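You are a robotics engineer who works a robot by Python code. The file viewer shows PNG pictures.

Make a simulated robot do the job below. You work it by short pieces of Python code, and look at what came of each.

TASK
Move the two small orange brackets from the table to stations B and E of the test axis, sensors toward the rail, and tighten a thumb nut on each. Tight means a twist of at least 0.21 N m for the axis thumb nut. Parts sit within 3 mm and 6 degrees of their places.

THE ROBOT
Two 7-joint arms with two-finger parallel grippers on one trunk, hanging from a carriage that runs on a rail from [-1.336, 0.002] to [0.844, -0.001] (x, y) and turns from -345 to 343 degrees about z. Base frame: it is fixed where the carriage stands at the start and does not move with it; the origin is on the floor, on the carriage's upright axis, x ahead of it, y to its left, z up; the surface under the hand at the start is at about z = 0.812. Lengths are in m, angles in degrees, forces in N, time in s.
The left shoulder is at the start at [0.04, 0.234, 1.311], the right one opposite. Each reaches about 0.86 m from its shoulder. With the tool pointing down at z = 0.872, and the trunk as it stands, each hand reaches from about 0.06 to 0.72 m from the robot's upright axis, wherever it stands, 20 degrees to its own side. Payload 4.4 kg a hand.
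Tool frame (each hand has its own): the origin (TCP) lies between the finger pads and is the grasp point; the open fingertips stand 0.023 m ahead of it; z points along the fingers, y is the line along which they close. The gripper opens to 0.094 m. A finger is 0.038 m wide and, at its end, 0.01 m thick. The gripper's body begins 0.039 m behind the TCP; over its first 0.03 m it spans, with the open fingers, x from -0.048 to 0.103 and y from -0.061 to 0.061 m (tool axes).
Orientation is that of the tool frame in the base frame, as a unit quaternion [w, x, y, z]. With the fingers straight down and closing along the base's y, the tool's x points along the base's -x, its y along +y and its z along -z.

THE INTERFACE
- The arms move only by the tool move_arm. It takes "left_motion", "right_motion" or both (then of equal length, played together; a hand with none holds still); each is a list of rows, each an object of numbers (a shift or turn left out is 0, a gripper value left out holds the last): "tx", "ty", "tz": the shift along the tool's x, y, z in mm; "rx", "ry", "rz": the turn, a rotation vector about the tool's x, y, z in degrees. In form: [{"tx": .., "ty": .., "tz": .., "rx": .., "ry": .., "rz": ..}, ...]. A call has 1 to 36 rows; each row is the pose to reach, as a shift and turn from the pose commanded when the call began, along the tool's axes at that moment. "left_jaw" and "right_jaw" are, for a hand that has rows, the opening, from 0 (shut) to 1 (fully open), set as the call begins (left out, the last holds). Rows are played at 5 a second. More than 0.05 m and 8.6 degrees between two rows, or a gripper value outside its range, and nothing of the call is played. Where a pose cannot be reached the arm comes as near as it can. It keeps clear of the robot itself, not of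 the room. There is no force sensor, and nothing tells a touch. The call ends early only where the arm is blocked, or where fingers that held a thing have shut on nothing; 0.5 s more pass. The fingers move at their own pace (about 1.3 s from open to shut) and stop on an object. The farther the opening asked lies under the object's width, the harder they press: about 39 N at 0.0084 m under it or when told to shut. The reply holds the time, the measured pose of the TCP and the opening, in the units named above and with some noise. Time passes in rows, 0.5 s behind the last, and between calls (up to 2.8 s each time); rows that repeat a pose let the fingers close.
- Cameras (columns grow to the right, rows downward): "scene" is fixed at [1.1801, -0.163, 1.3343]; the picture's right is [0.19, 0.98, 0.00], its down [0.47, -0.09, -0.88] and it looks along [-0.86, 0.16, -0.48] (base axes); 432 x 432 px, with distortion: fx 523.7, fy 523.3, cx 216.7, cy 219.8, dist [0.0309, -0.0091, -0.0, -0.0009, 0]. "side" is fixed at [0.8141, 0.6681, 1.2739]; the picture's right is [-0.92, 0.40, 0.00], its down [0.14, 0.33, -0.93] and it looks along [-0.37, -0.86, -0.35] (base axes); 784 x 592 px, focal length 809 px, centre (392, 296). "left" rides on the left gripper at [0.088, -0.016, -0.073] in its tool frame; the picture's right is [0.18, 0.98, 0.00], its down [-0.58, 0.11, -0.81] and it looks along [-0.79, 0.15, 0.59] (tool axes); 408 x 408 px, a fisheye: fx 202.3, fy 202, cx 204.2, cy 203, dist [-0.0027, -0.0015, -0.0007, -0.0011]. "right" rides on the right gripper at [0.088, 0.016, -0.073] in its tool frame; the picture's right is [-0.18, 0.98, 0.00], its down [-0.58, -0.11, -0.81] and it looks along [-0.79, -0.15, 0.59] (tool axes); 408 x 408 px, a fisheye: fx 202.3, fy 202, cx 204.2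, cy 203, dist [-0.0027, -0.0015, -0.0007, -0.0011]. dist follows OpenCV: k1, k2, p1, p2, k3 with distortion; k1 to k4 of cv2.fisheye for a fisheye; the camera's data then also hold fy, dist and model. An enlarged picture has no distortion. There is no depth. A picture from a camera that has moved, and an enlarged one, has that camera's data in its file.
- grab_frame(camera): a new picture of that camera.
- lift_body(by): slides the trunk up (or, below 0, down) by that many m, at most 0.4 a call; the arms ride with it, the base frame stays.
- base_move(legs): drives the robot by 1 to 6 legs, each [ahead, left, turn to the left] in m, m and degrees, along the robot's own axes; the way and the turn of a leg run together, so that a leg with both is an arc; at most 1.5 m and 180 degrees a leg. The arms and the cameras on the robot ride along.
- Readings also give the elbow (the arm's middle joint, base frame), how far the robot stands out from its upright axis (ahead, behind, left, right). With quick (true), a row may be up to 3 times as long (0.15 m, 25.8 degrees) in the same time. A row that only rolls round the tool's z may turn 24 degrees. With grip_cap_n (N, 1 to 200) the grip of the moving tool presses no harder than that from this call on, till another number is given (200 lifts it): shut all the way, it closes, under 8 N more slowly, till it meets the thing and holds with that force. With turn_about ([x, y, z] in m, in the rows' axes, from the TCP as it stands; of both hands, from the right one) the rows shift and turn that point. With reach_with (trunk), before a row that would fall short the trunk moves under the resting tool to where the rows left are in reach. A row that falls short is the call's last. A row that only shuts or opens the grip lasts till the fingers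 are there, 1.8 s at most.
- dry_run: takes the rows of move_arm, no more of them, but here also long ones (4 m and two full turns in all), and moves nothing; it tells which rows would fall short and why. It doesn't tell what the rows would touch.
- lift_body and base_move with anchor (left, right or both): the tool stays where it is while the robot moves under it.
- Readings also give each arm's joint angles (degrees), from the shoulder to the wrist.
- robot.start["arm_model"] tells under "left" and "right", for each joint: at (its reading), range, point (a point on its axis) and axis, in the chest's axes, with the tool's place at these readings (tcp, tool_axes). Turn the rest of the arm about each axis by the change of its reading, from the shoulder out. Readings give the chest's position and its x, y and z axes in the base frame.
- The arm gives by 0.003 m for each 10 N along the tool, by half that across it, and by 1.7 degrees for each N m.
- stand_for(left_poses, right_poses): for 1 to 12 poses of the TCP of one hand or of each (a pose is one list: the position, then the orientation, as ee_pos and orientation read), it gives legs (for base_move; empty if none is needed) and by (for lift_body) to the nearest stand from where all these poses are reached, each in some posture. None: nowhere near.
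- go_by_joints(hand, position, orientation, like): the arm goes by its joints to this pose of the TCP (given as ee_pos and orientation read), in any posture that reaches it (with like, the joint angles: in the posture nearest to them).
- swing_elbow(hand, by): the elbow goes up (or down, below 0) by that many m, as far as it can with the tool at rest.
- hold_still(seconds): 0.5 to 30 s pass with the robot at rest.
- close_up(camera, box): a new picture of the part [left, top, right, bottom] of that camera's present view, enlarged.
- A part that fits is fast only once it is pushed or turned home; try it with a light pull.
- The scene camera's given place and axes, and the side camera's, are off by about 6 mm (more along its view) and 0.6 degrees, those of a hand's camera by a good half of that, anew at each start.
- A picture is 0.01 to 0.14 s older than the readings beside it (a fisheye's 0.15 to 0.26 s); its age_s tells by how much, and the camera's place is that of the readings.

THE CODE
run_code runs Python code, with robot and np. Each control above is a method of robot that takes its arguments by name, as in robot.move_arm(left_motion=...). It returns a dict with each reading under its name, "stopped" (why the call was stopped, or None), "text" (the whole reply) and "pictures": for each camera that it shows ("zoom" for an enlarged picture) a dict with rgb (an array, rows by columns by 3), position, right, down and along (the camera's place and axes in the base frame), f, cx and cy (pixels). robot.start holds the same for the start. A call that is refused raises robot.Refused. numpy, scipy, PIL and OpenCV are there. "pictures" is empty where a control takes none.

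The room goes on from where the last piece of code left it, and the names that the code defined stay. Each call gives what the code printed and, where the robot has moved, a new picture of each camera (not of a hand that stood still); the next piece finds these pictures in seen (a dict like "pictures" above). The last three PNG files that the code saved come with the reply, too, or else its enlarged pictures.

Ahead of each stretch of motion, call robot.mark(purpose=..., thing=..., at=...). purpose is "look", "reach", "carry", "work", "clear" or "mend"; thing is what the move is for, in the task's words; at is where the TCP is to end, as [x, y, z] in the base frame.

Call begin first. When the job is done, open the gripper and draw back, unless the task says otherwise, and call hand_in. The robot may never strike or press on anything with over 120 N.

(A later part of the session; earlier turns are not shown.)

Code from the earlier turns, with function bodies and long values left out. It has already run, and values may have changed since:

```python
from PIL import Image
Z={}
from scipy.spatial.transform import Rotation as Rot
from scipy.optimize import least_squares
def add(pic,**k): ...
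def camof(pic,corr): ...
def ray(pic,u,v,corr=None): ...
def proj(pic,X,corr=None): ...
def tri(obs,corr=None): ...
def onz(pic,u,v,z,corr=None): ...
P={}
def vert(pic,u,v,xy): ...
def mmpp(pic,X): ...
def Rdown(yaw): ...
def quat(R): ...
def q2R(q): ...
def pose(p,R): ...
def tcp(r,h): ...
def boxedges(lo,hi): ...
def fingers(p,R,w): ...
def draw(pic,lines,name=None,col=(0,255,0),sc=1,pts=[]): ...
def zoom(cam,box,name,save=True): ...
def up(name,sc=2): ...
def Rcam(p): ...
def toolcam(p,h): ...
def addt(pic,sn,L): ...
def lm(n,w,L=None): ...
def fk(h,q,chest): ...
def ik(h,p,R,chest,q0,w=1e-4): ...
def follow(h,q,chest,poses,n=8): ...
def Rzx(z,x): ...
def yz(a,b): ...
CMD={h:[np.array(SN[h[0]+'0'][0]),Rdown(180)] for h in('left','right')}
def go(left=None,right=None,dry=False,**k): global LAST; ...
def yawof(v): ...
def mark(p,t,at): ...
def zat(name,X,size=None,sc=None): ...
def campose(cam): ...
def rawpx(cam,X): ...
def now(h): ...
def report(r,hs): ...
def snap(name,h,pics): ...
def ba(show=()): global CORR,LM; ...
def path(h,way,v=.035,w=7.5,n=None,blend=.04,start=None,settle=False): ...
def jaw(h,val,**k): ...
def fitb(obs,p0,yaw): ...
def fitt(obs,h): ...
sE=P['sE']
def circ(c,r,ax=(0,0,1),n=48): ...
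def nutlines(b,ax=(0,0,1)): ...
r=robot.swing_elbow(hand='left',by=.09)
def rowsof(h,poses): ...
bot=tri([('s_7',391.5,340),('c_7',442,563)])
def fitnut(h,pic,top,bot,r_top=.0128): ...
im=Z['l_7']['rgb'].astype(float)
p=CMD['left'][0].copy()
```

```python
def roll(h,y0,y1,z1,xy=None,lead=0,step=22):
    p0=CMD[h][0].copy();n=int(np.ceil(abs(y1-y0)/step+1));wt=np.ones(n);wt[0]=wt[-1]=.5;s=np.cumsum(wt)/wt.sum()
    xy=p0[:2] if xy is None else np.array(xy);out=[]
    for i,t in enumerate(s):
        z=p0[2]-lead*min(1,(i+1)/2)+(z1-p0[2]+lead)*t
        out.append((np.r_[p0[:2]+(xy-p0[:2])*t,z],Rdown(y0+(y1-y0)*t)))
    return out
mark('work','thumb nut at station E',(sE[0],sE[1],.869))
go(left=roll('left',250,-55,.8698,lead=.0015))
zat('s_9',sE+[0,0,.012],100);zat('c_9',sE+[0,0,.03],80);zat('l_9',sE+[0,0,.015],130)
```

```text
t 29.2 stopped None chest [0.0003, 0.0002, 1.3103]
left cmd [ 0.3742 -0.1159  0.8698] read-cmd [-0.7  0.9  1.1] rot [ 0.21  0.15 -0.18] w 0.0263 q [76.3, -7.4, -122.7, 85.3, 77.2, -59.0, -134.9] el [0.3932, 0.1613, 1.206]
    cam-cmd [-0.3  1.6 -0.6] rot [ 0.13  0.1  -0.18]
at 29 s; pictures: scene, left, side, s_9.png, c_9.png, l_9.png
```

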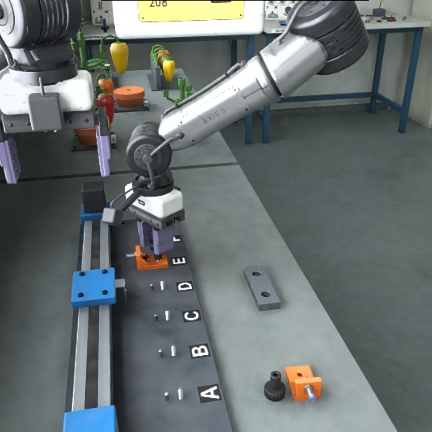

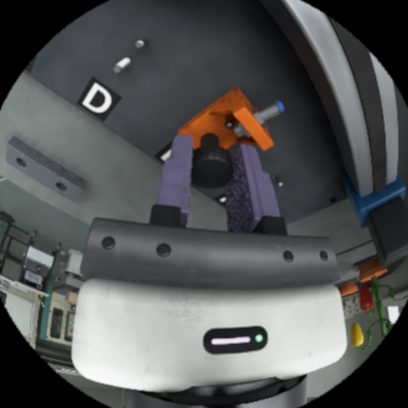

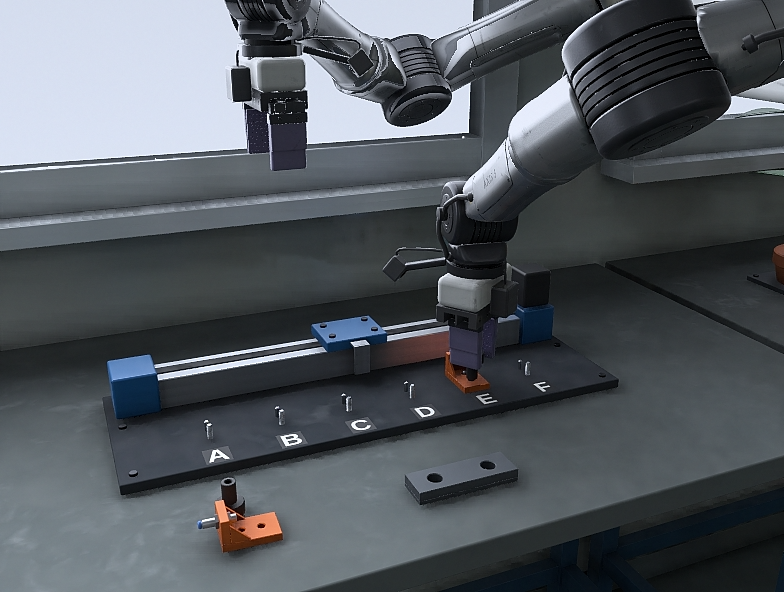

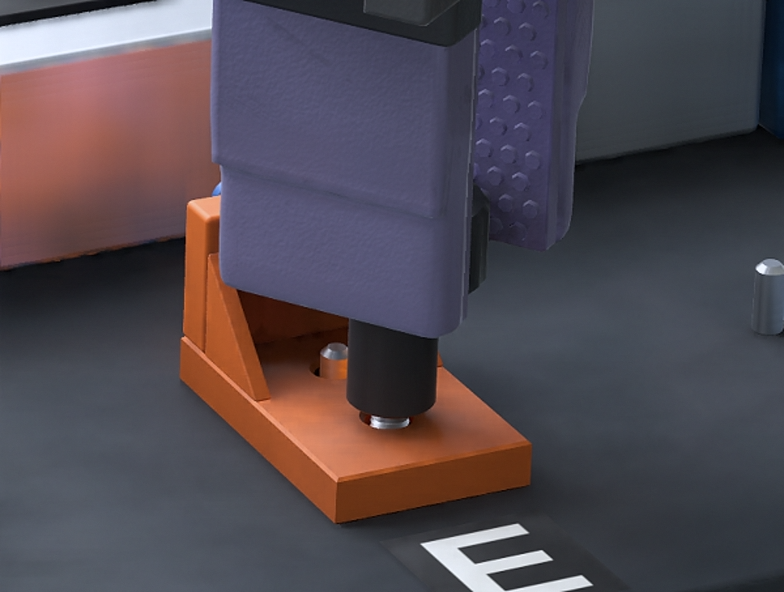

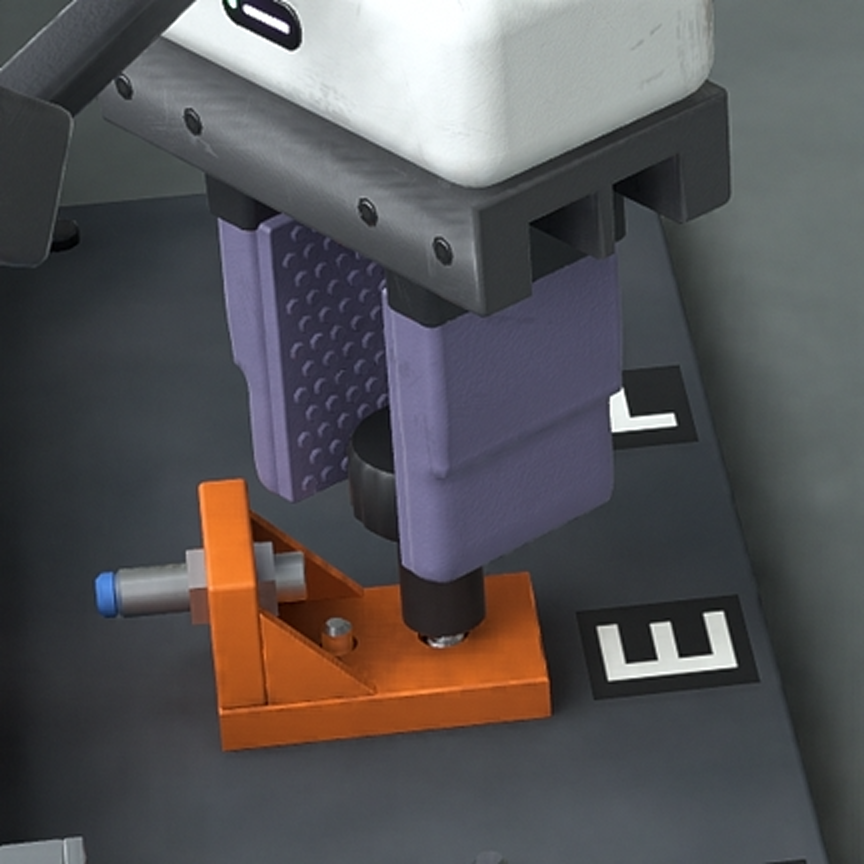

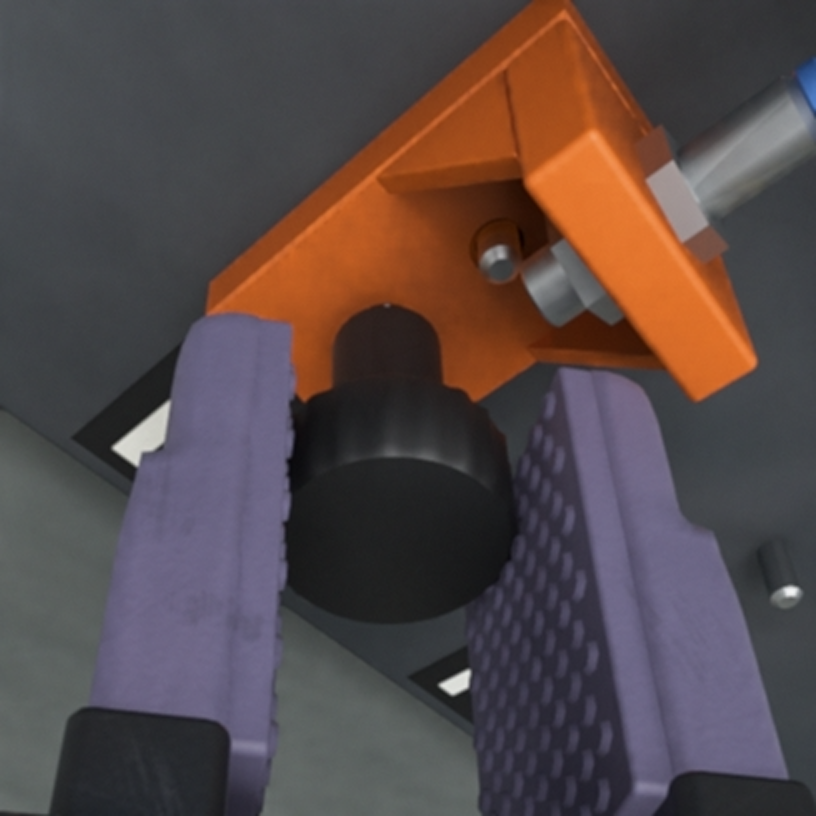

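```python
def back(h,y0,y1,z,xy=None,j=.385):
    return go(**{h:[tuple(CMD[h])]+roll(h,y0,y1,z,xy,step=23),h+'_jaw':j})
back('left',-55,240,.8712,xy=(.3744,-.1165))
zat('s_10',sE+[0,0,.012],100);zat('c_10',sE+[0,0,.03],80);zat('l_10',sE+[0,0,.015],130)
go(left=roll('left',240,-60,.870),dry=True)
```

```text
t 33.1 stopped None chest [-0.0006, 0.0007, 1.3107]
left cmd [ 0.3744 -0.1165  0.8712] read-cmd [ 1.9  1.2 -0.5] rot [-0.17  0.3  -0.1 ] w 0.0362 q [45.2, 0.2, -83.6, 85.1, 45.1, -90.9, 141.9] el [0.3071, 0.2052, 1.048]
    cam-cmd [ 2.   2.3 -0.2] rot [-0.13  0.28  0.05]
every row is in reach
at 33 s; pictures: scene, left, side, s_10.png, c_10.png, l_10.png
```

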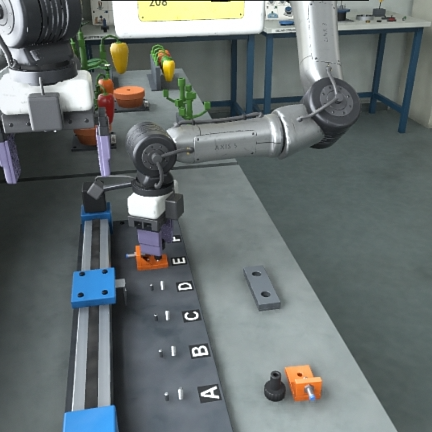

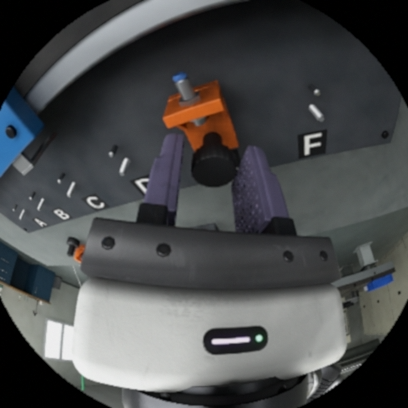

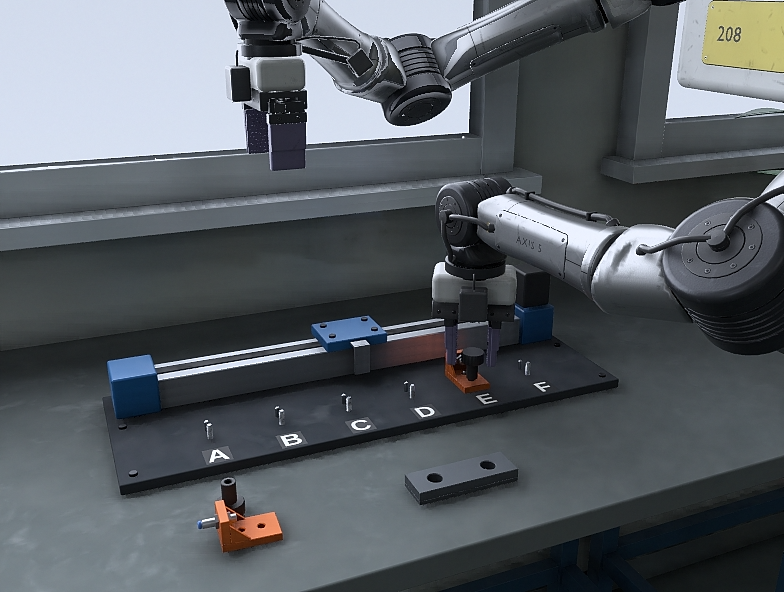

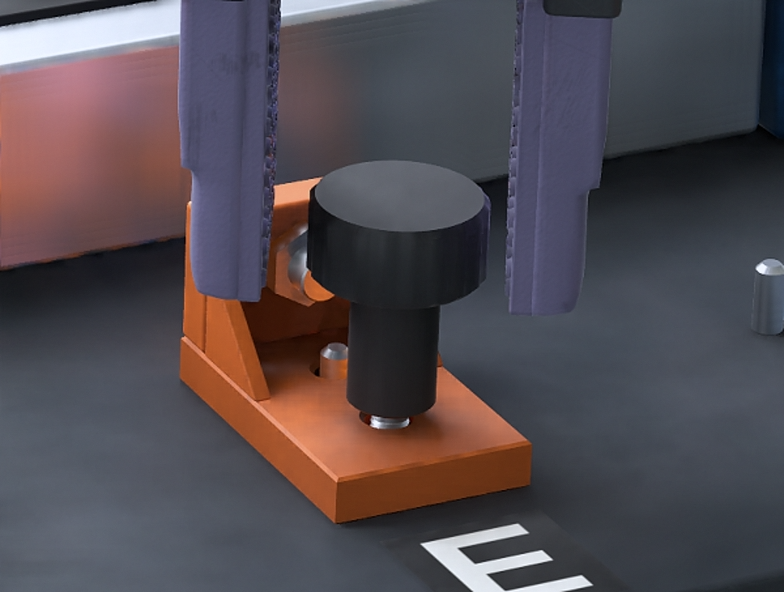

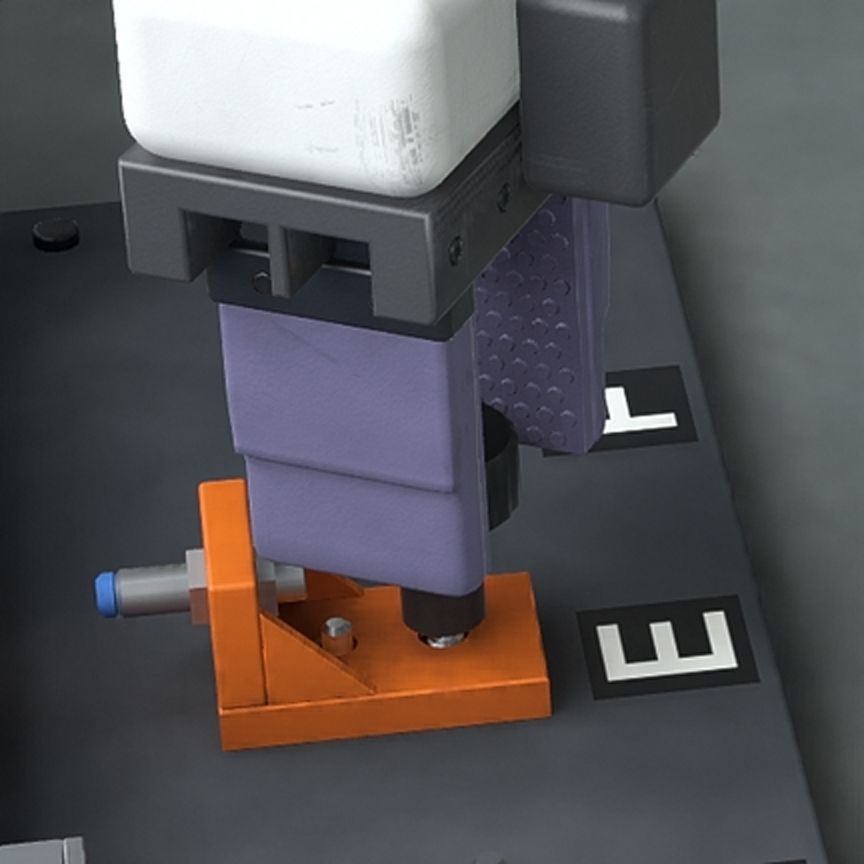

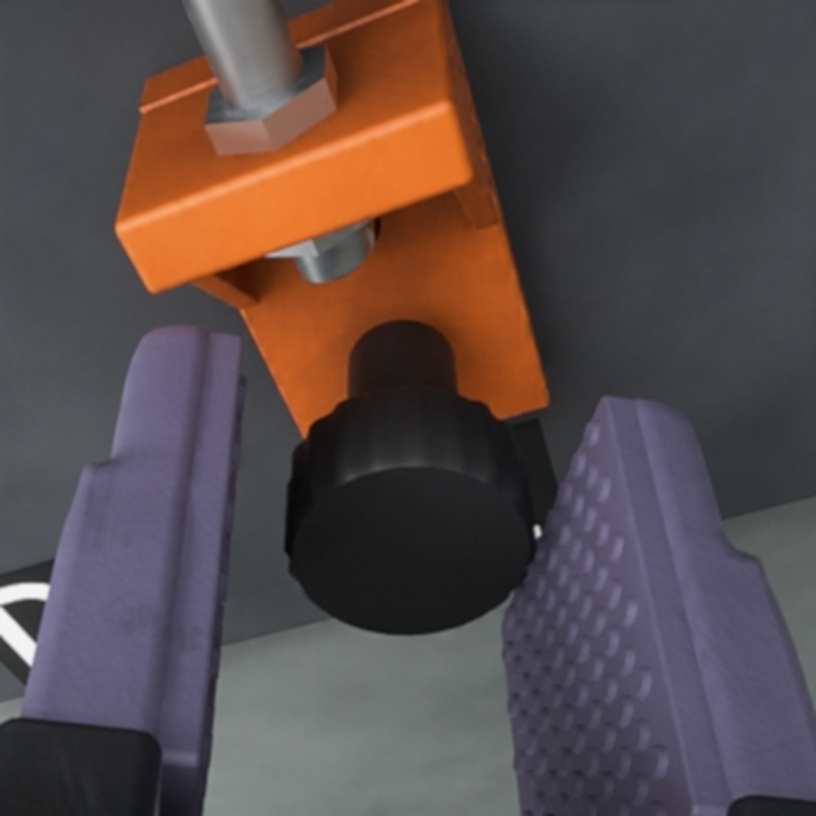

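```python
def nutz(pic,s):
    """height of the shank's lower rim, from the dark-to-orange edge beside the stud"""
    im=Z[pic]['rgb'].astype(float);o,d=ray(pic,*proj(pic,s));h=np.r_[d[:2]/np.linalg.norm(d[:2]),0];n=np.array([-h[1],h[0],0]);out=[]
    from scipy.ndimage import map_coordinates
    for a in(-52,-46,46,52):
        a=np.radians(a);c=s+.007*(-h*np.cos(a)+n*np.sin(a));zs=np.arange(.829,.8165,-.00002)
        uv=proj(pic,np.array([[c[0],c[1],z] for z in zs]));v=map_coordinates(im[...,0],[uv[:,1]-.5,uv[:,0]-.5],order=1)
        g=v[20:]-v[:-20];out.append(zs[10+np.argmax(g)])
    print(pic,'nut bottom',np.round(np.array(out)*1000,2),round(np.mean(out)*1000,2));return np.mean(out)
for k in('s_8','s_9','s_10'):nutz(k,sE)
jaw('left',0,grip_cap_n=20)
go(left=roll('left',240,-65,.8701))
zat('s_11',sE+[0,0,.012],100);nutz('s_11',sE)
```

```text
s_8 nut bottom [826.24 826.2  825.9  825.98] 826.08
s_9 nut bottom [823.86 823.88 823.86 823.92] 823.88
s_10 nut bottom [823.86 823.88 823.88 823.92] 823.88
t 34.3 stopped None chest [-0.0008, 0.0011, 1.3107]
left cmd [ 0.3744 -0.1165  0.8712] read-cmd [-0.2  1.3 -0.2] rot [0.1  0.06 0.  ] w 0.0264 q [45.2, 0.1, -83.7, 85.2, 45.0, -91.0, 142.0] el [0.3071, 0.2052, 1.048]
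    cam-cmd [ 0.4  1.1 -1.4] rot [0.02 0.22 0.02]
t 37.7 stopped None chest [0.0003, 0.0007, 1.3093]
left cmd [ 0.3744 -0.1165  0.8701] read-cmd [-0.2  1.6 -1.5] rot [0.22 0.13 0.  ] w 0.0264 q [76.8, -7.8, -123.5, 85.2, 77.8, -58.2, -144.6] el [0.3946, 0.1571, 1.2096]
    cam-cmd [-0.4  2.5 -0.5] rot [0.26 0.08 0.  ]
s_11 nut bottom [823.12 823.08 823.   823.04] 823.06
at 38 s; pictures: scene, left, side, s_11.png
```

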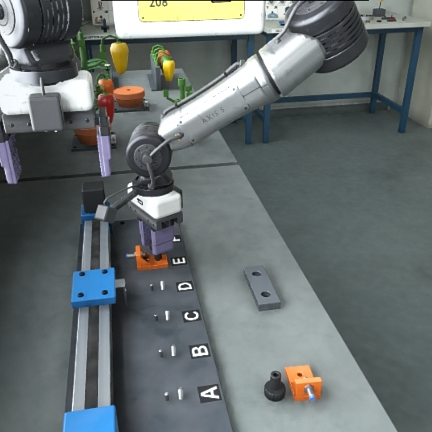

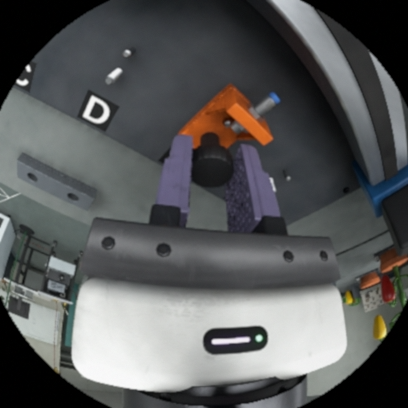

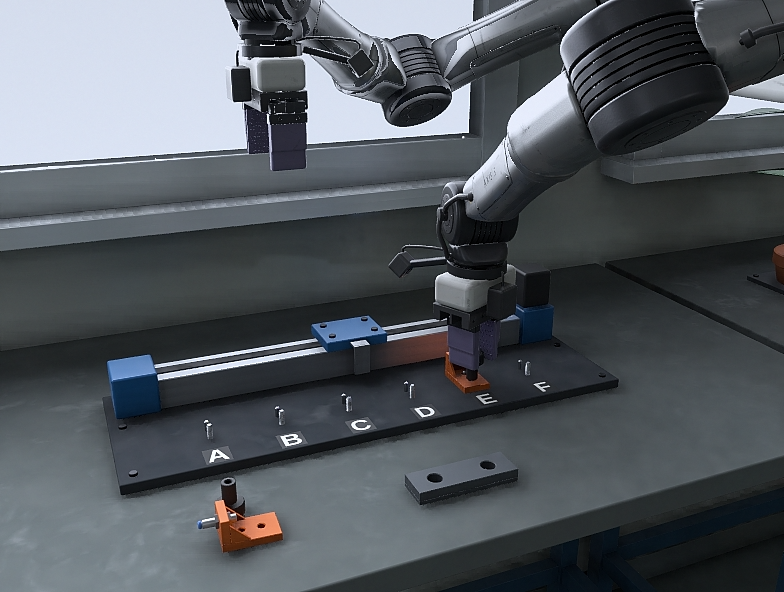

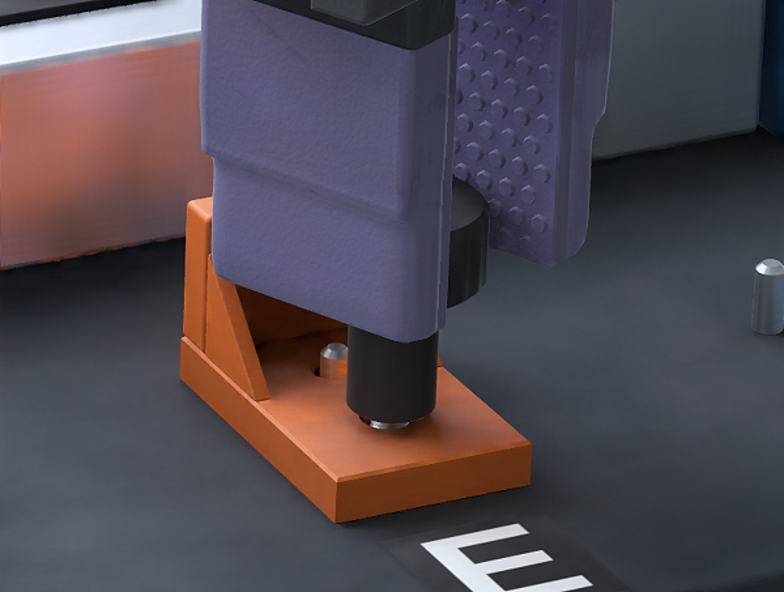

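```python
zprev=.82306
for i in(12,13):
    back('left',-65,240,.8710,xy=(.3736,-.1163))
    jaw('left',0,grip_cap_n=20)
    r=go(left=roll('left',240,-65,.8701,xy=(.3744,-.1163)))
    zat('s_%d'%i,sE+[0,0,.012],100);z=nutz('s_%d'%i,sE)
    if r['stopped'] or zprev-z<.0007:break
    zprev=z
zat('c_13',sE+[0,0,.02],72)
```

```text
t 41.8 stopped None chest [-0.0004, 0.0019, 1.3109]
left cmd [ 0.3736 -0.1163  0.871 ] read-cmd [1.2 0.9 1.1] rot [-0.11  0.2   0.16] w 0.0365 q [45.8, 0.2, -84.6, 85.3, 45.8, -90.4, 142.9] el [0.3074, 0.2031, 1.0526]
    cam-cmd [ 1.6  0.3 -1.1] rot [-0.16  0.1   0.2 ]
t 42.8 stopped None chest [-0.0005, 0.0019, 1.3108]
left cmd [ 0.3736 -0.1163  0.871 ] read-cmd [1.1 1.1 1.1] rot [-0.11  0.2   0.16] w 0.0261 q [45.8, 0.2, -84.6, 85.3, 45.8, -90.4, 142.9] el [0.3099, 0.205, 1.0525]
    cam-cmd [ 1.5  0.6 -1.1] rot [-0.16  0.09  0.17]
t 46.2 stopped None chest [-0.0008, 0.0017, 1.3106]
left cmd [ 0.3744 -0.1163  0.8701] read-cmd [-1.4  0.6 -0.1] rot [ 0.23 -0.28 -0.09] w 0.0261 q [76.9, -7.9, -123.7, 85.1, 77.7, -58.1, -144.5] el [0.3923, 0.157, 1.2087]
    cam-cmd [-0.3  1.4 -0.9] rot [ 0.23  0.01 -0.01]
s_12 nut bottom [822.14 822.2  822.14 822.18] 822.16
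t 50.3 stopped None chest [-0.0006, 0.0019, 1.3111]
left cmd [ 0.3736 -0.1163  0.871 ] read-cmd [-0.4 -0.1  0. ] rot [-0.16  0.04  0.  ] w 0.0360 q [46.1, 0.2, -85.0, 85.5, 45.8, -90.0, 143.2] el [0.3127, 0.2038, 1.0509]
    cam-cmd [ 0.7 -0.5 -0.4] rot [-0.19 -0.04  0.17]
t 51.4 stopped None chest [-0.0005, 0.0019, 1.3111]
left cmd [ 0.3736 -0.1163  0.871 ] read-cmd [-0.2  0.2 -0.1] rot [-0.26 -0.02  0.16] w 0.0263 q [46.1, 0.2, -85.0, 85.5, 45.8, -90.1, 143.3] el [0.3127, 0.2038, 1.0509]
    cam-cmd [ 1.  -0.3 -0.4] rot [-0.16 -0.    0.26]
t 54.8 stopped None chest [-0.0005, 0.0019, 1.3111]
left cmd [ 0.3744 -0.1163  0.8701] read-cmd [ 0.6 -0.1  0.2] rot [ 0.19 -0.12  0.07] w 0.0263 q [77.0, -8.1, -123.9, 85.0, 77.7, -57.9, -144.3] el [0.3931, 0.1542, 1.2103]
    cam-cmd [ 0.4  0.2 -1.1] rot [ 0.18 -0.1   0.19]
s_13 nut bottom [821.26 821.34 821.28 821.42] 821.32
at 55 s; pictures: scene, side, s_12.png, s_13.png, c_13.png
```

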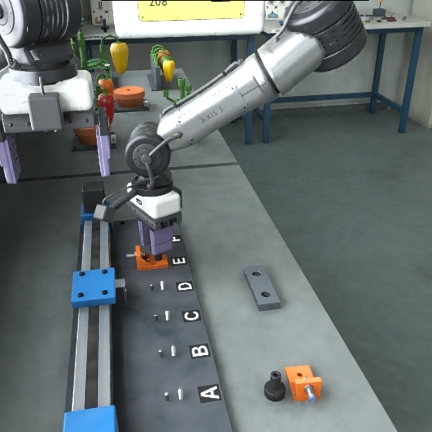

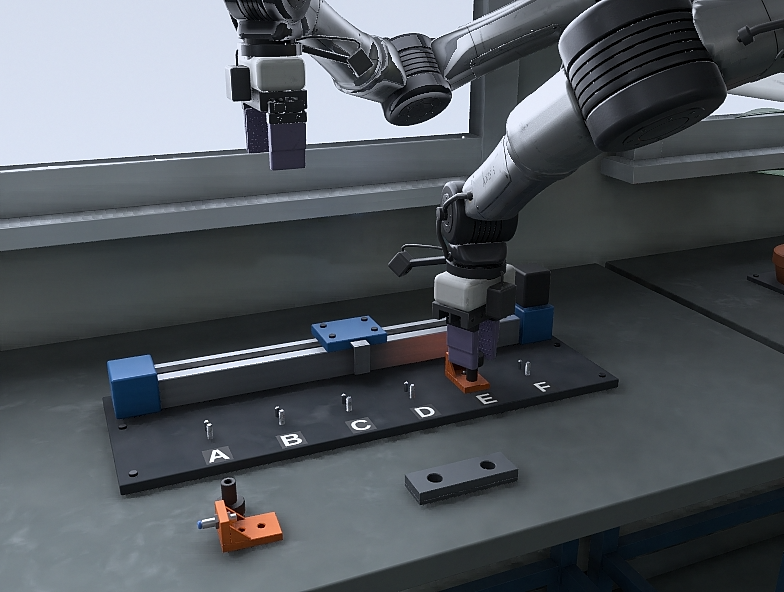

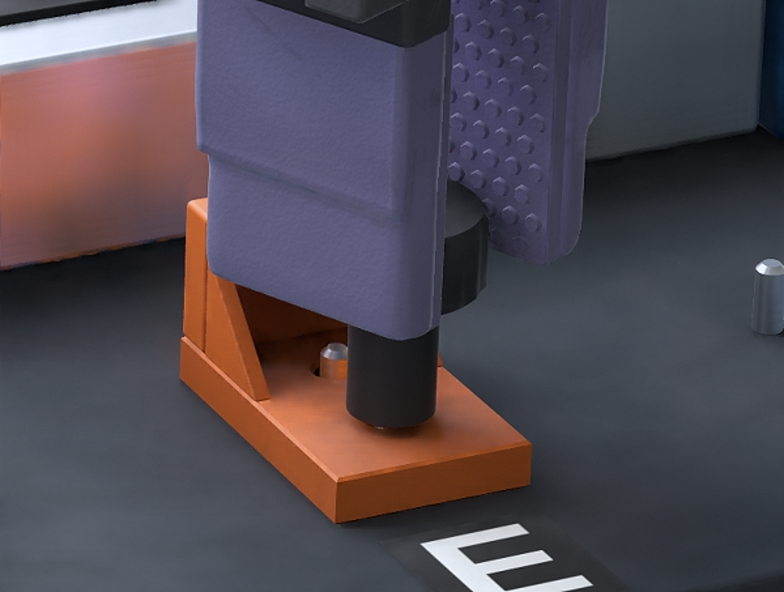

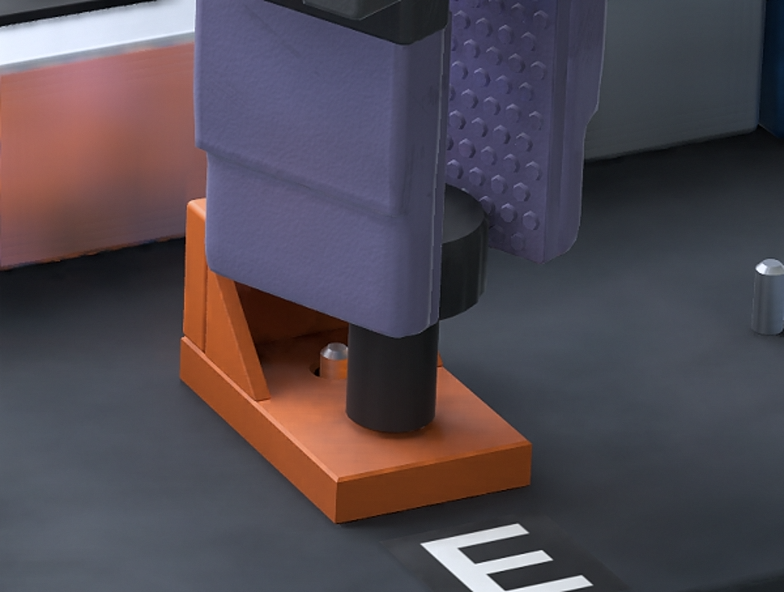

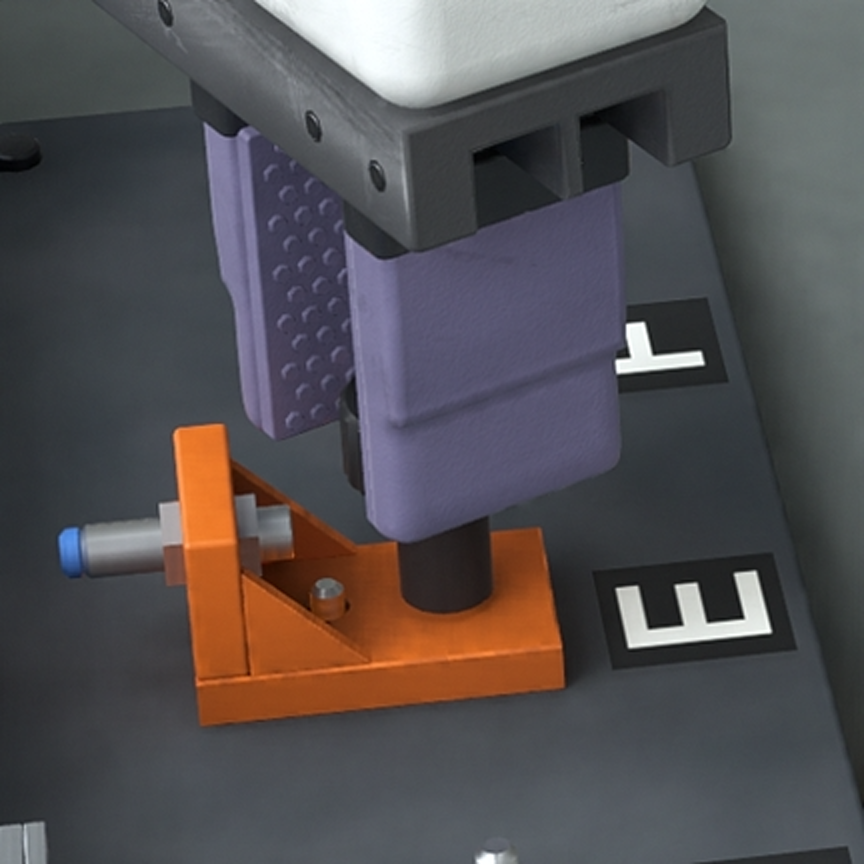

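```python
back('left',-65,240,.8706,xy=(.3736,-.1163))
jaw('left',0,grip_cap_n=20)
r=go(left=roll('left',240,20,.8700,xy=(.3742,-.1163)))
zat('s_14',sE+[0,0,.012],100);z=nutz('s_14',sE)
zat('l_14',sE+[0,0,.02],90)
```

```text
t 58.9 stopped None chest [-0.0006, 0.0018, 1.3111]
left cmd [ 0.3736 -0.1163  0.8706] read-cmd [ 0.2  0.4 -0.2] rot [-0.17  0.3   0.26] w 0.0364 q [46.7, 0.3, -85.6, 85.1, 46.8, -89.6, 143.5] el [0.3128, 0.2059, 1.0533]
    cam-cmd [ 1.9  1.5 -1.3] rot [-0.08  0.27  0.37]
t 60.1 stopped None chest [-0.0005, 0.0019, 1.3111]
left cmd [ 0.3736 -0.1163  0.8706] read-cmd [-0.7  0.1  0.7] rot [ 0.    0.   -0.25] w 0.0263 q [46.7, 0.3, -85.8, 85.3, 46.6, -89.6, 143.2] el [0.3128, 0.2059, 1.0533]
    cam-cmd [ 0.4  1.4 -0.6] rot [-0.    0.01 -0.22]
t 62.8 stopped None chest [-0.0007, 0.0008, 1.3097]
left cmd [ 0.3742 -0.1163  0.87  ] read-cmd [ 0.1 -0.2 -0.9] rot [-0.02  0.11 -0.08] w 0.0264 q [71.7, -4.8, -116.9, 85.2, 72.1, -64.5, -61.7] el [0.3896, 0.1756, 1.1814]
    cam-cmd [-0.1  1.  -1.1] rot [ 0.02  0.05 -0.02]
s_14 nut bottom [820.7  820.6  820.7  820.78] 820.69
at 63 s; pictures: scene, left, side, s_14.png, l_14.png
```

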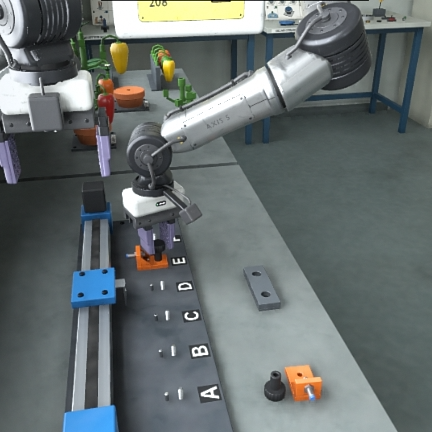

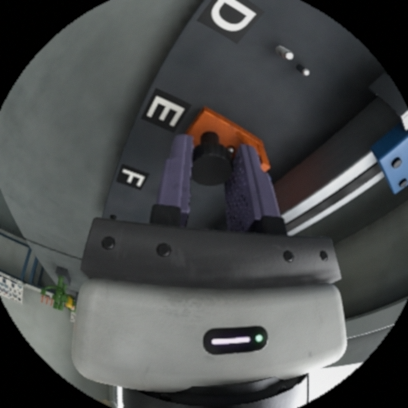

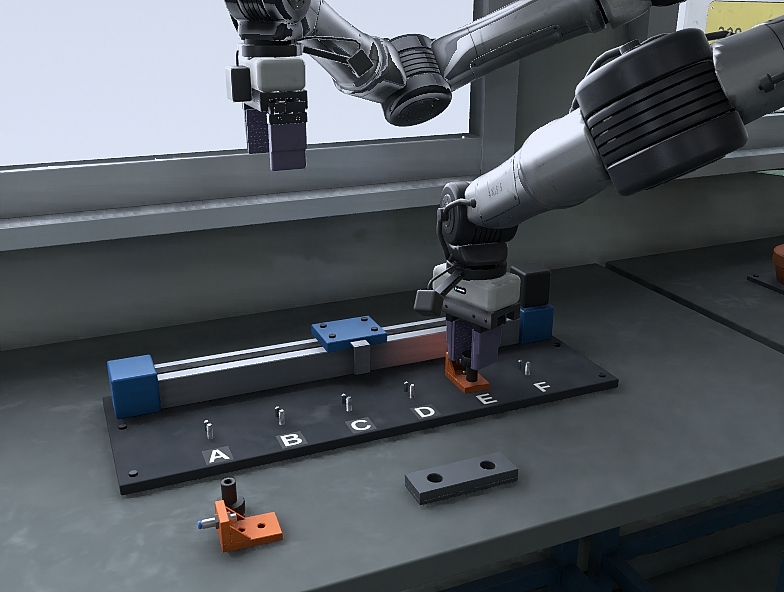

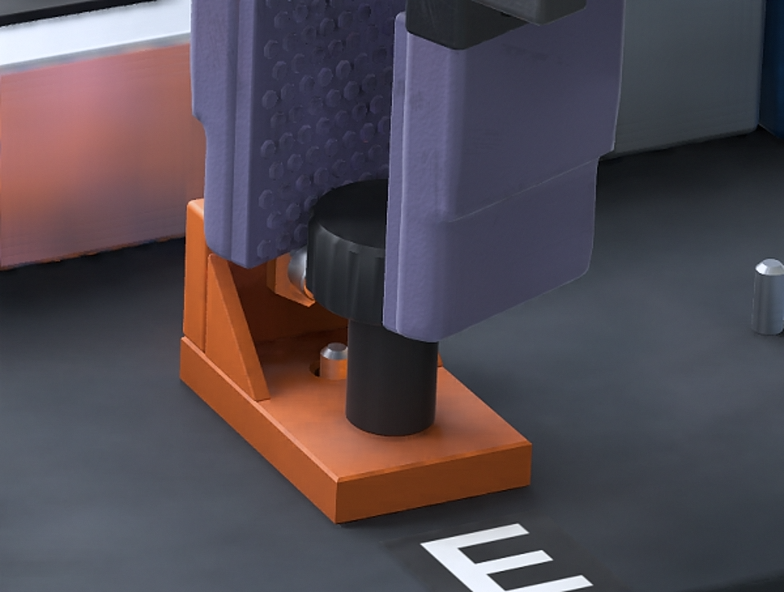

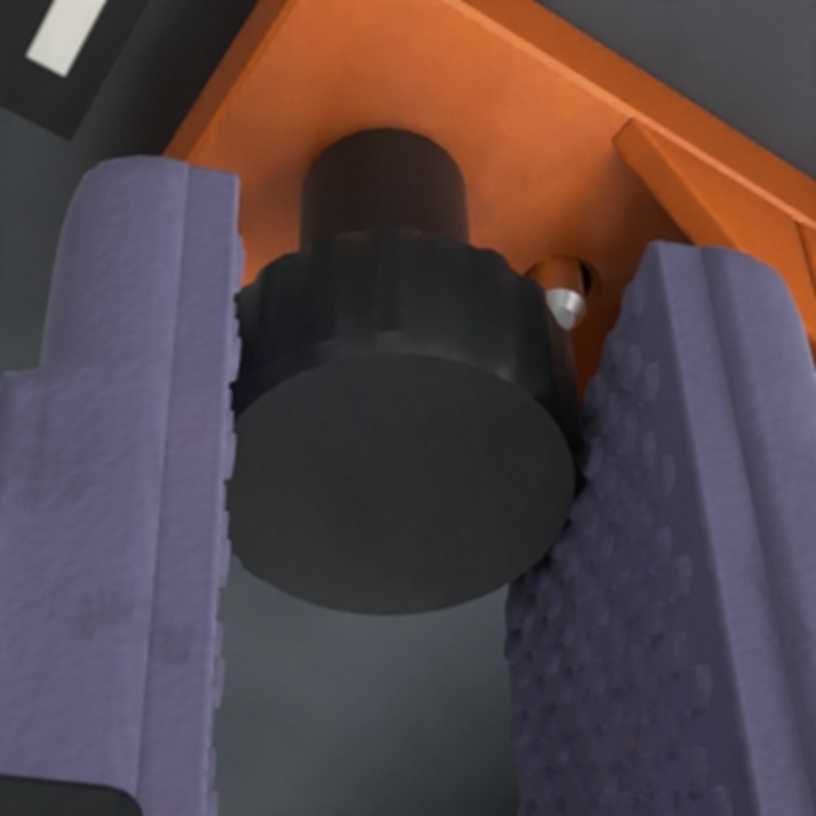

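```python
r=go(left=roll('left',20,-65,.8698,xy=(.3744,-.1163),step=16))
zat('s_15',sE+[0,0,.012],100);z=nutz('s_15',sE)
zat('l_15',sE+[0,0,.02],90)
```

```text
t 64.6 stopped None chest [-0.0005, -0.0001, 1.3108]
left cmd [ 0.3744 -0.1163  0.8698] read-cmd [ 0.6 -1.1  0.4] rot [ 0.    0.   -0.09] w 0.0268 q [77.2, -8.2, -124.3, 85.1, 78.1, -57.3, -144.2] el [0.3941, 0.1549, 1.211]
    cam-cmd [ 0.3  2.3 -0.4] rot [ 0.08 -0.13  0.06]
s_15 nut bottom [820.56 820.6  820.7  820.74] 820.65
at 65 s; pictures: scene, left, side, s_15.png, l_15.png
```

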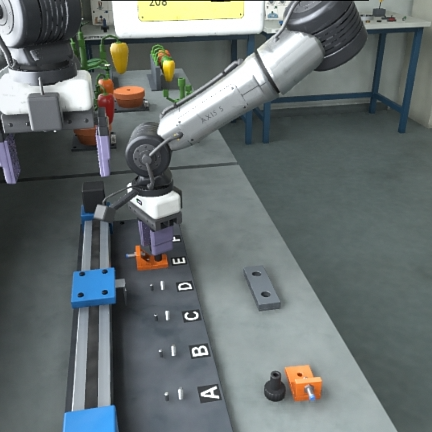

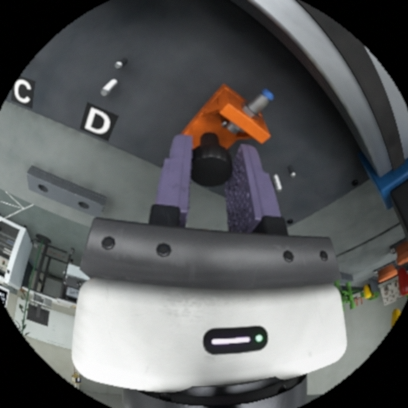

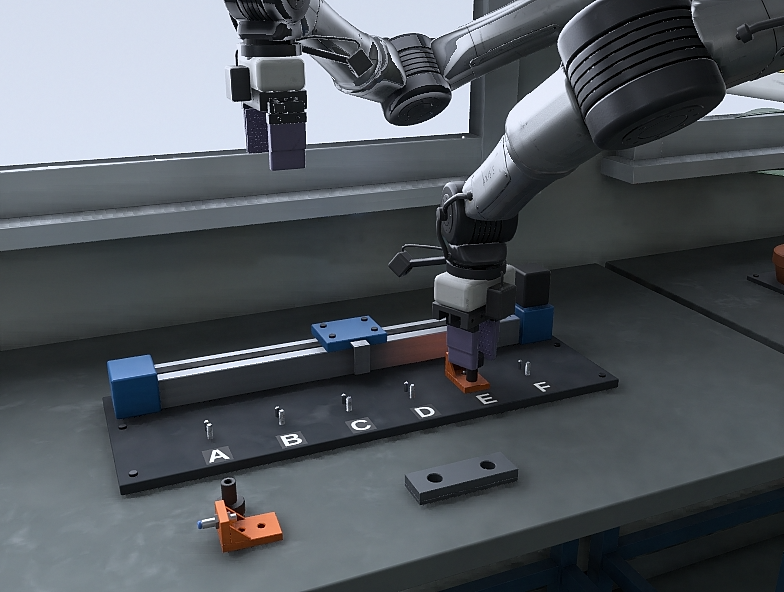

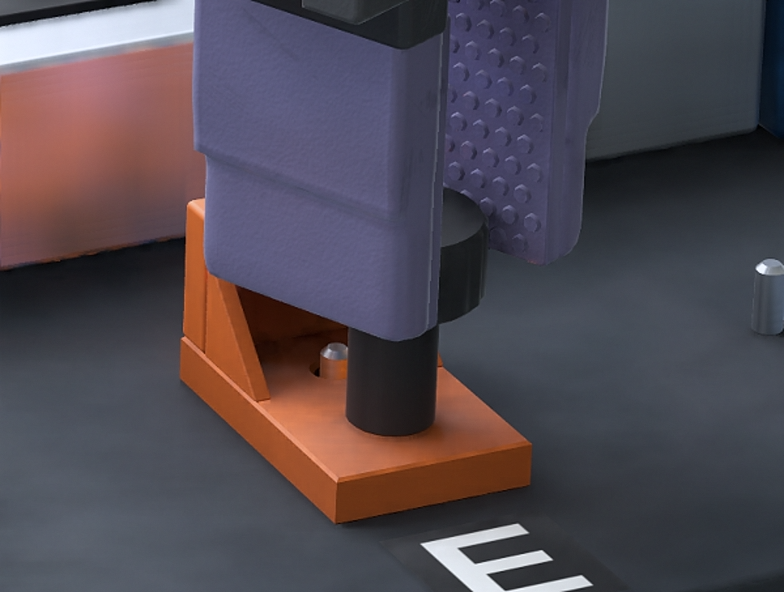

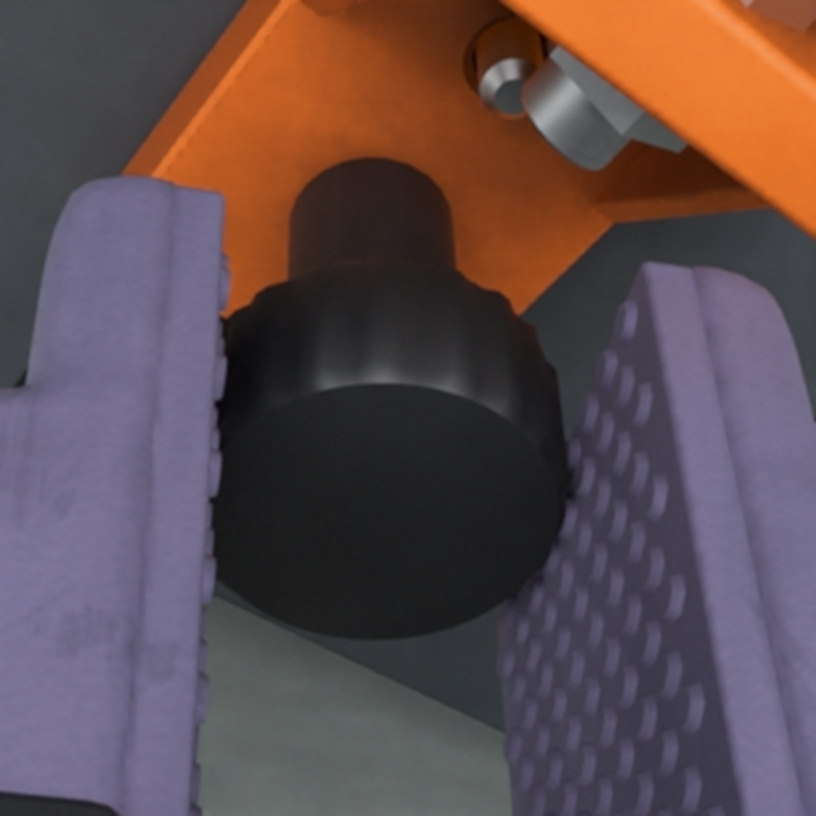

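```python
pl=[tuple(CMD['left'])]+roll('left',-65,-87,.8698,step=6)
go(left=pl,dry=True)
r=go(left=pl,left_jaw=0,grip_cap_n=200)
zat('s_16',sE+[0,0,.012],100);z=nutz('s_16',sE)
zat('l_16',sE+[0,0,.02],90)
from scipy.ndimage import map_coordinates
def unwrap(pic,h,top,bot):
    x=fitnut(h,pic,top,bot);pt,Rt=toolcam(Z[pic],h)
    a=np.radians(np.arange(-70,70,.2));zs=np.arange(-.002,.016,.0001)
    X=np.array([[x[:3]+[.0137*np.cos(t),.0137*np.sin(t),z] for t in a] for z in zs])@Rt.T+pt
    uv=proj(pic,X);im=Z[pic]['rgb'].astype(float)
    o=np.stack([map_coordinates(im[...,c],[uv[...,1]-.5,uv[...,0]-.5],order=1) for c in range(3)],-1)
    return (np.clip(o/90,0,1)**.8*255).astype(np.uint8)
```

```text
every row is in reach
t 66.3 stopped None chest [0.0002, -0.0005, 1.3109]
left cmd [ 0.3744 -0.1163  0.8698] read-cmd [ 0.4 -1.2  0.3] rot [-0.17  0.16  0.65] w 0.0259 q [77.8, -8.6, -125.1, 85.0, 79.1, -56.4, -165.7] el [0.3922, 0.1498, 1.2151]
    cam-cmd [ 0.4  1.5 -0.2] rot [-0.08  0.26  0.74]
s_16 nut bottom [820.56 820.48 820.7  820.74] 820.62
at 66 s; pictures: scene, left, side, s_16.png, l_16.png
```

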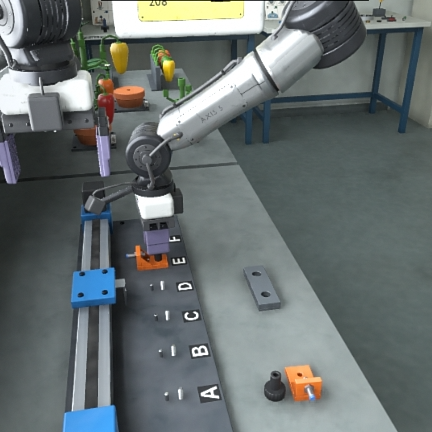

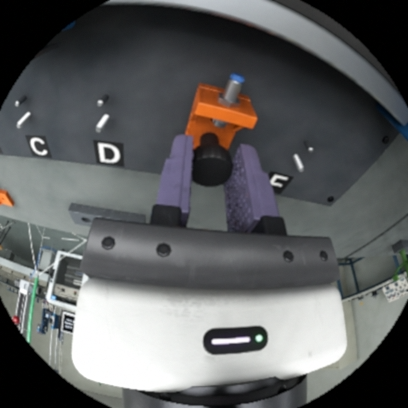

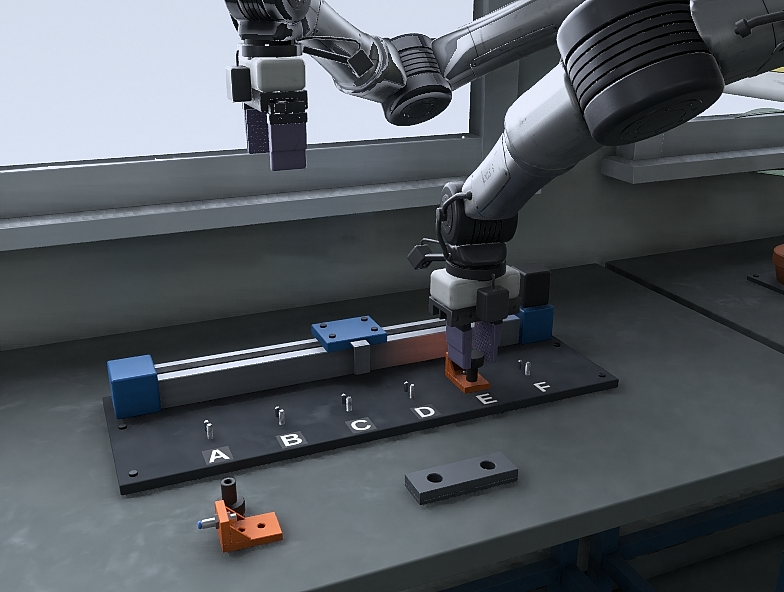

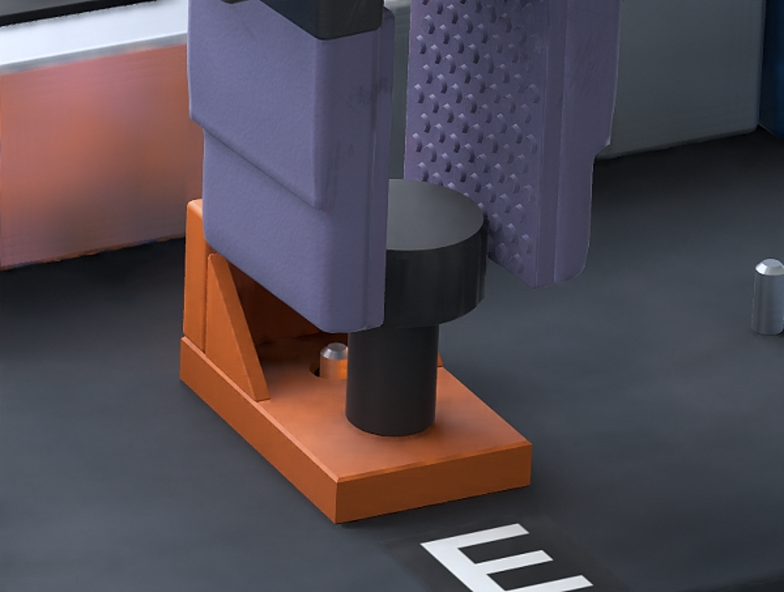

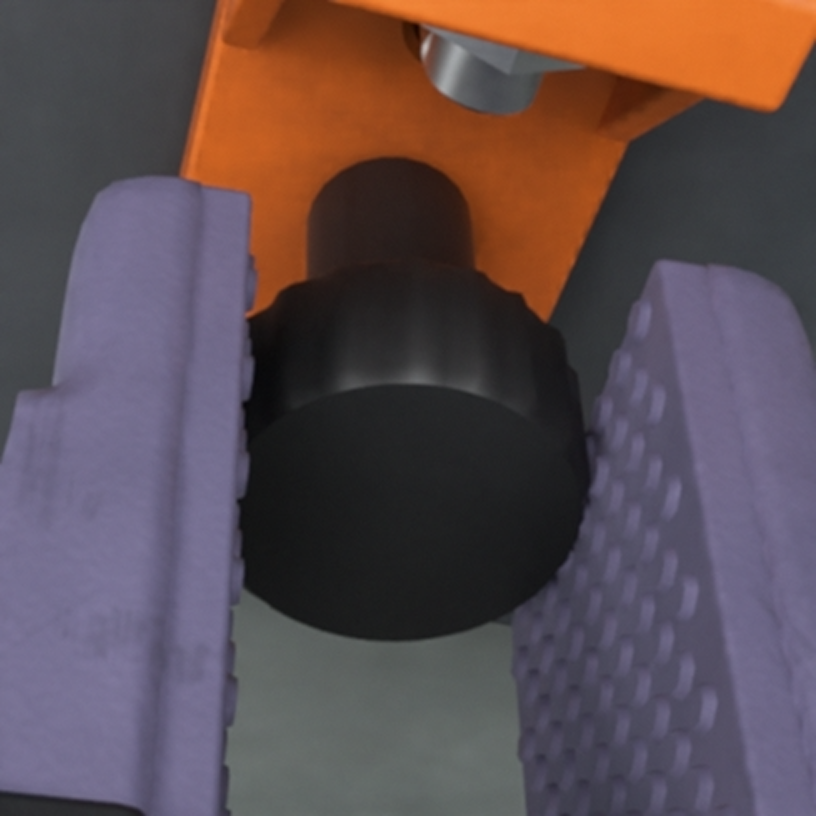

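```python
def edgez(pic,s,angs=np.arange(-55,56,2.)):
    im=Z[pic]['rgb'].astype(float);o,d=ray(pic,*proj(pic,s));h=np.r_[d[:2]/np.linalg.norm(d[:2]),0];n=np.array([-h[1],h[0],0]);out=[]
    for a in np.radians(angs):
        c=s+.007*(-h*np.cos(a)+n*np.sin(a));zs=np.arange(.825,.8175,-.00001)
        uv=proj(pic,np.c_[np.full(len(zs),c[0]),np.full(len(zs),c[1]),zs]);v=map_coordinates(im[...,0],[uv[:,1]-.5,uv[:,0]-.5],order=1)
        g=v[40:]-v[:-40];w=np.clip(g-.5*g.max(),0,None);out.append((zs[20:-20]*w).sum()/w.sum())
    return np.array(out)*1000
E={k:edgez(k,sE) for k in('s_13','s_14','s_15','s_16')}
for k in E:print(k,E[k].mean().round(3),np.median(E[k]-E['s_14']).round(3),(E[k]-E['s_14']).std().round(3))
U=[unwrap('l_14','left',dict(t=354,b=614,r=577),dict(t=127,l=301,r=466)),unwrap('l_15','left',dict(t=382,b=639,r=562),dict(t=157,l=289,r=454)),unwrap('l_16','left',dict(t=383,b=640,r=585),dict(t=156,l=307,r=472))]
Image.fromarray(np.vstack(U)).save('unw.png')
```

```text
s_13 820.561 -0.153 0.619
s_14 820.519 0.0 0.0
s_15 820.536 -0.012 0.139
s_16 820.474 -0.027 0.079
nut in tool [-0.4626  0.7309 13.808 ] tilt [-0.5531 -0.5668] r 0.012876113078060018 [ 0.  -0.2 -0.   0.1 -0.4  0.4  0.4 -0.2 -0.2]
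nut in tool [-0.8246  0.5798 13.3909] tilt [-0.9393 -0.4523] r 0.012786291517669746 [-0.   0.1 -0.  -0.1  0.2 -0.1 -0.1 -0.3 -0.2]
nut in tool [-0.9341  0.8579 13.361 ] tilt [-0.8509 -1.0161] r 0.012816603650376202 [ 0.  -0.  -0.  -0.  -0.   0.   0.1 -0.3 -0.4]
at 66 s; pictures: unw.png
```

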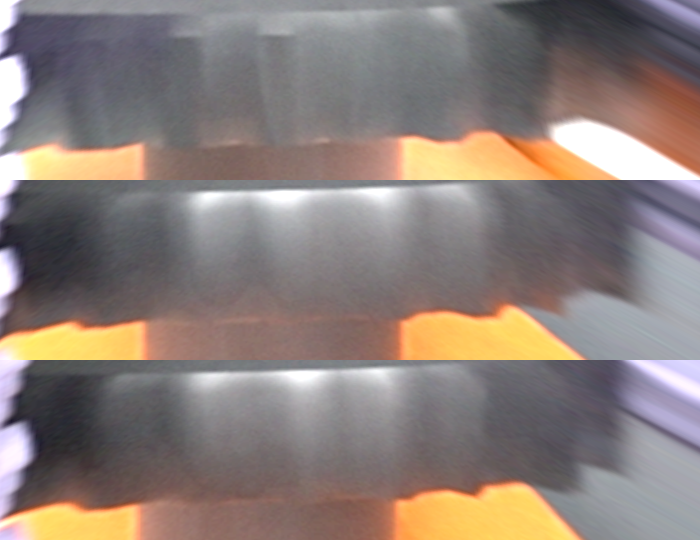

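```python
p=CMD['left'][0].copy()
ub=(P['b1g']-P['b1h']);yb=176.35;ub=-np.array([np.cos(np.radians(yb)),np.sin(np.radians(yb)),0])
g1=P['b1h']+ub*.032;g1[2]=.8395
DX=.22
def withyaw(pl,y0,y1,a=0,b=0):
    n=len(pl)-a-b;wt=np.ones(n);wt[0]=wt[-1]=.5;s=np.r_[np.zeros(a),np.cumsum(wt)/wt.sum(),np.ones(b)]
    return [(q[0],Rdown(y0+(y1-y0)*t)) for q,t in zip(pl,s)]
R0=CMD['left'][1]
pl=withyaw(path('left',[(p+[0,0,.05],R0),((g1[0]-DX,g1[1],.915),R0)],v=.02,n=15,blend=.025),-87,yb,a=2)
go(left=pl,dry=True)
mark('clear','thumb nut at station E',p+[0,0,.05])
jaw('left',.42)
mark('reach','orange bracket for station B',g1)
go(left=pl)
zat('s_17',sE+[0,0,.012],100);nutz('s_17',sE);zat('c_17',sE+[0,-.01,.01],72)
```

```text
every row is in reach
t 67.1 stopped None chest [0.0006, -0.0004, 1.3109]
left cmd [ 0.3744 -0.1163  0.8698] read-cmd [ 1.3  0.8 -0.9] rot [-0.09  0.24  0.08] w 0.0397 q [77.9, -8.5, -125.1, 84.9, 79.2, -56.3, -166.5] el [0.3963, 0.1539, 1.2164]
    cam-cmd [ 1.8  1.2 -1.4] rot [-0.12  0.2   0.21]
Traceback (most recent call last):
  File "code39", line 15, in <module>
    go(left=pl)
    ~~^^^^^^^^^
  File "code15", line 50, in go
    r=robot.move_arm(**a,**k);LAST=r;hs=[]
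Refused: row 3 steps farther than a row can; nothing moved
at 67 s; pictures: scene, left, side
```

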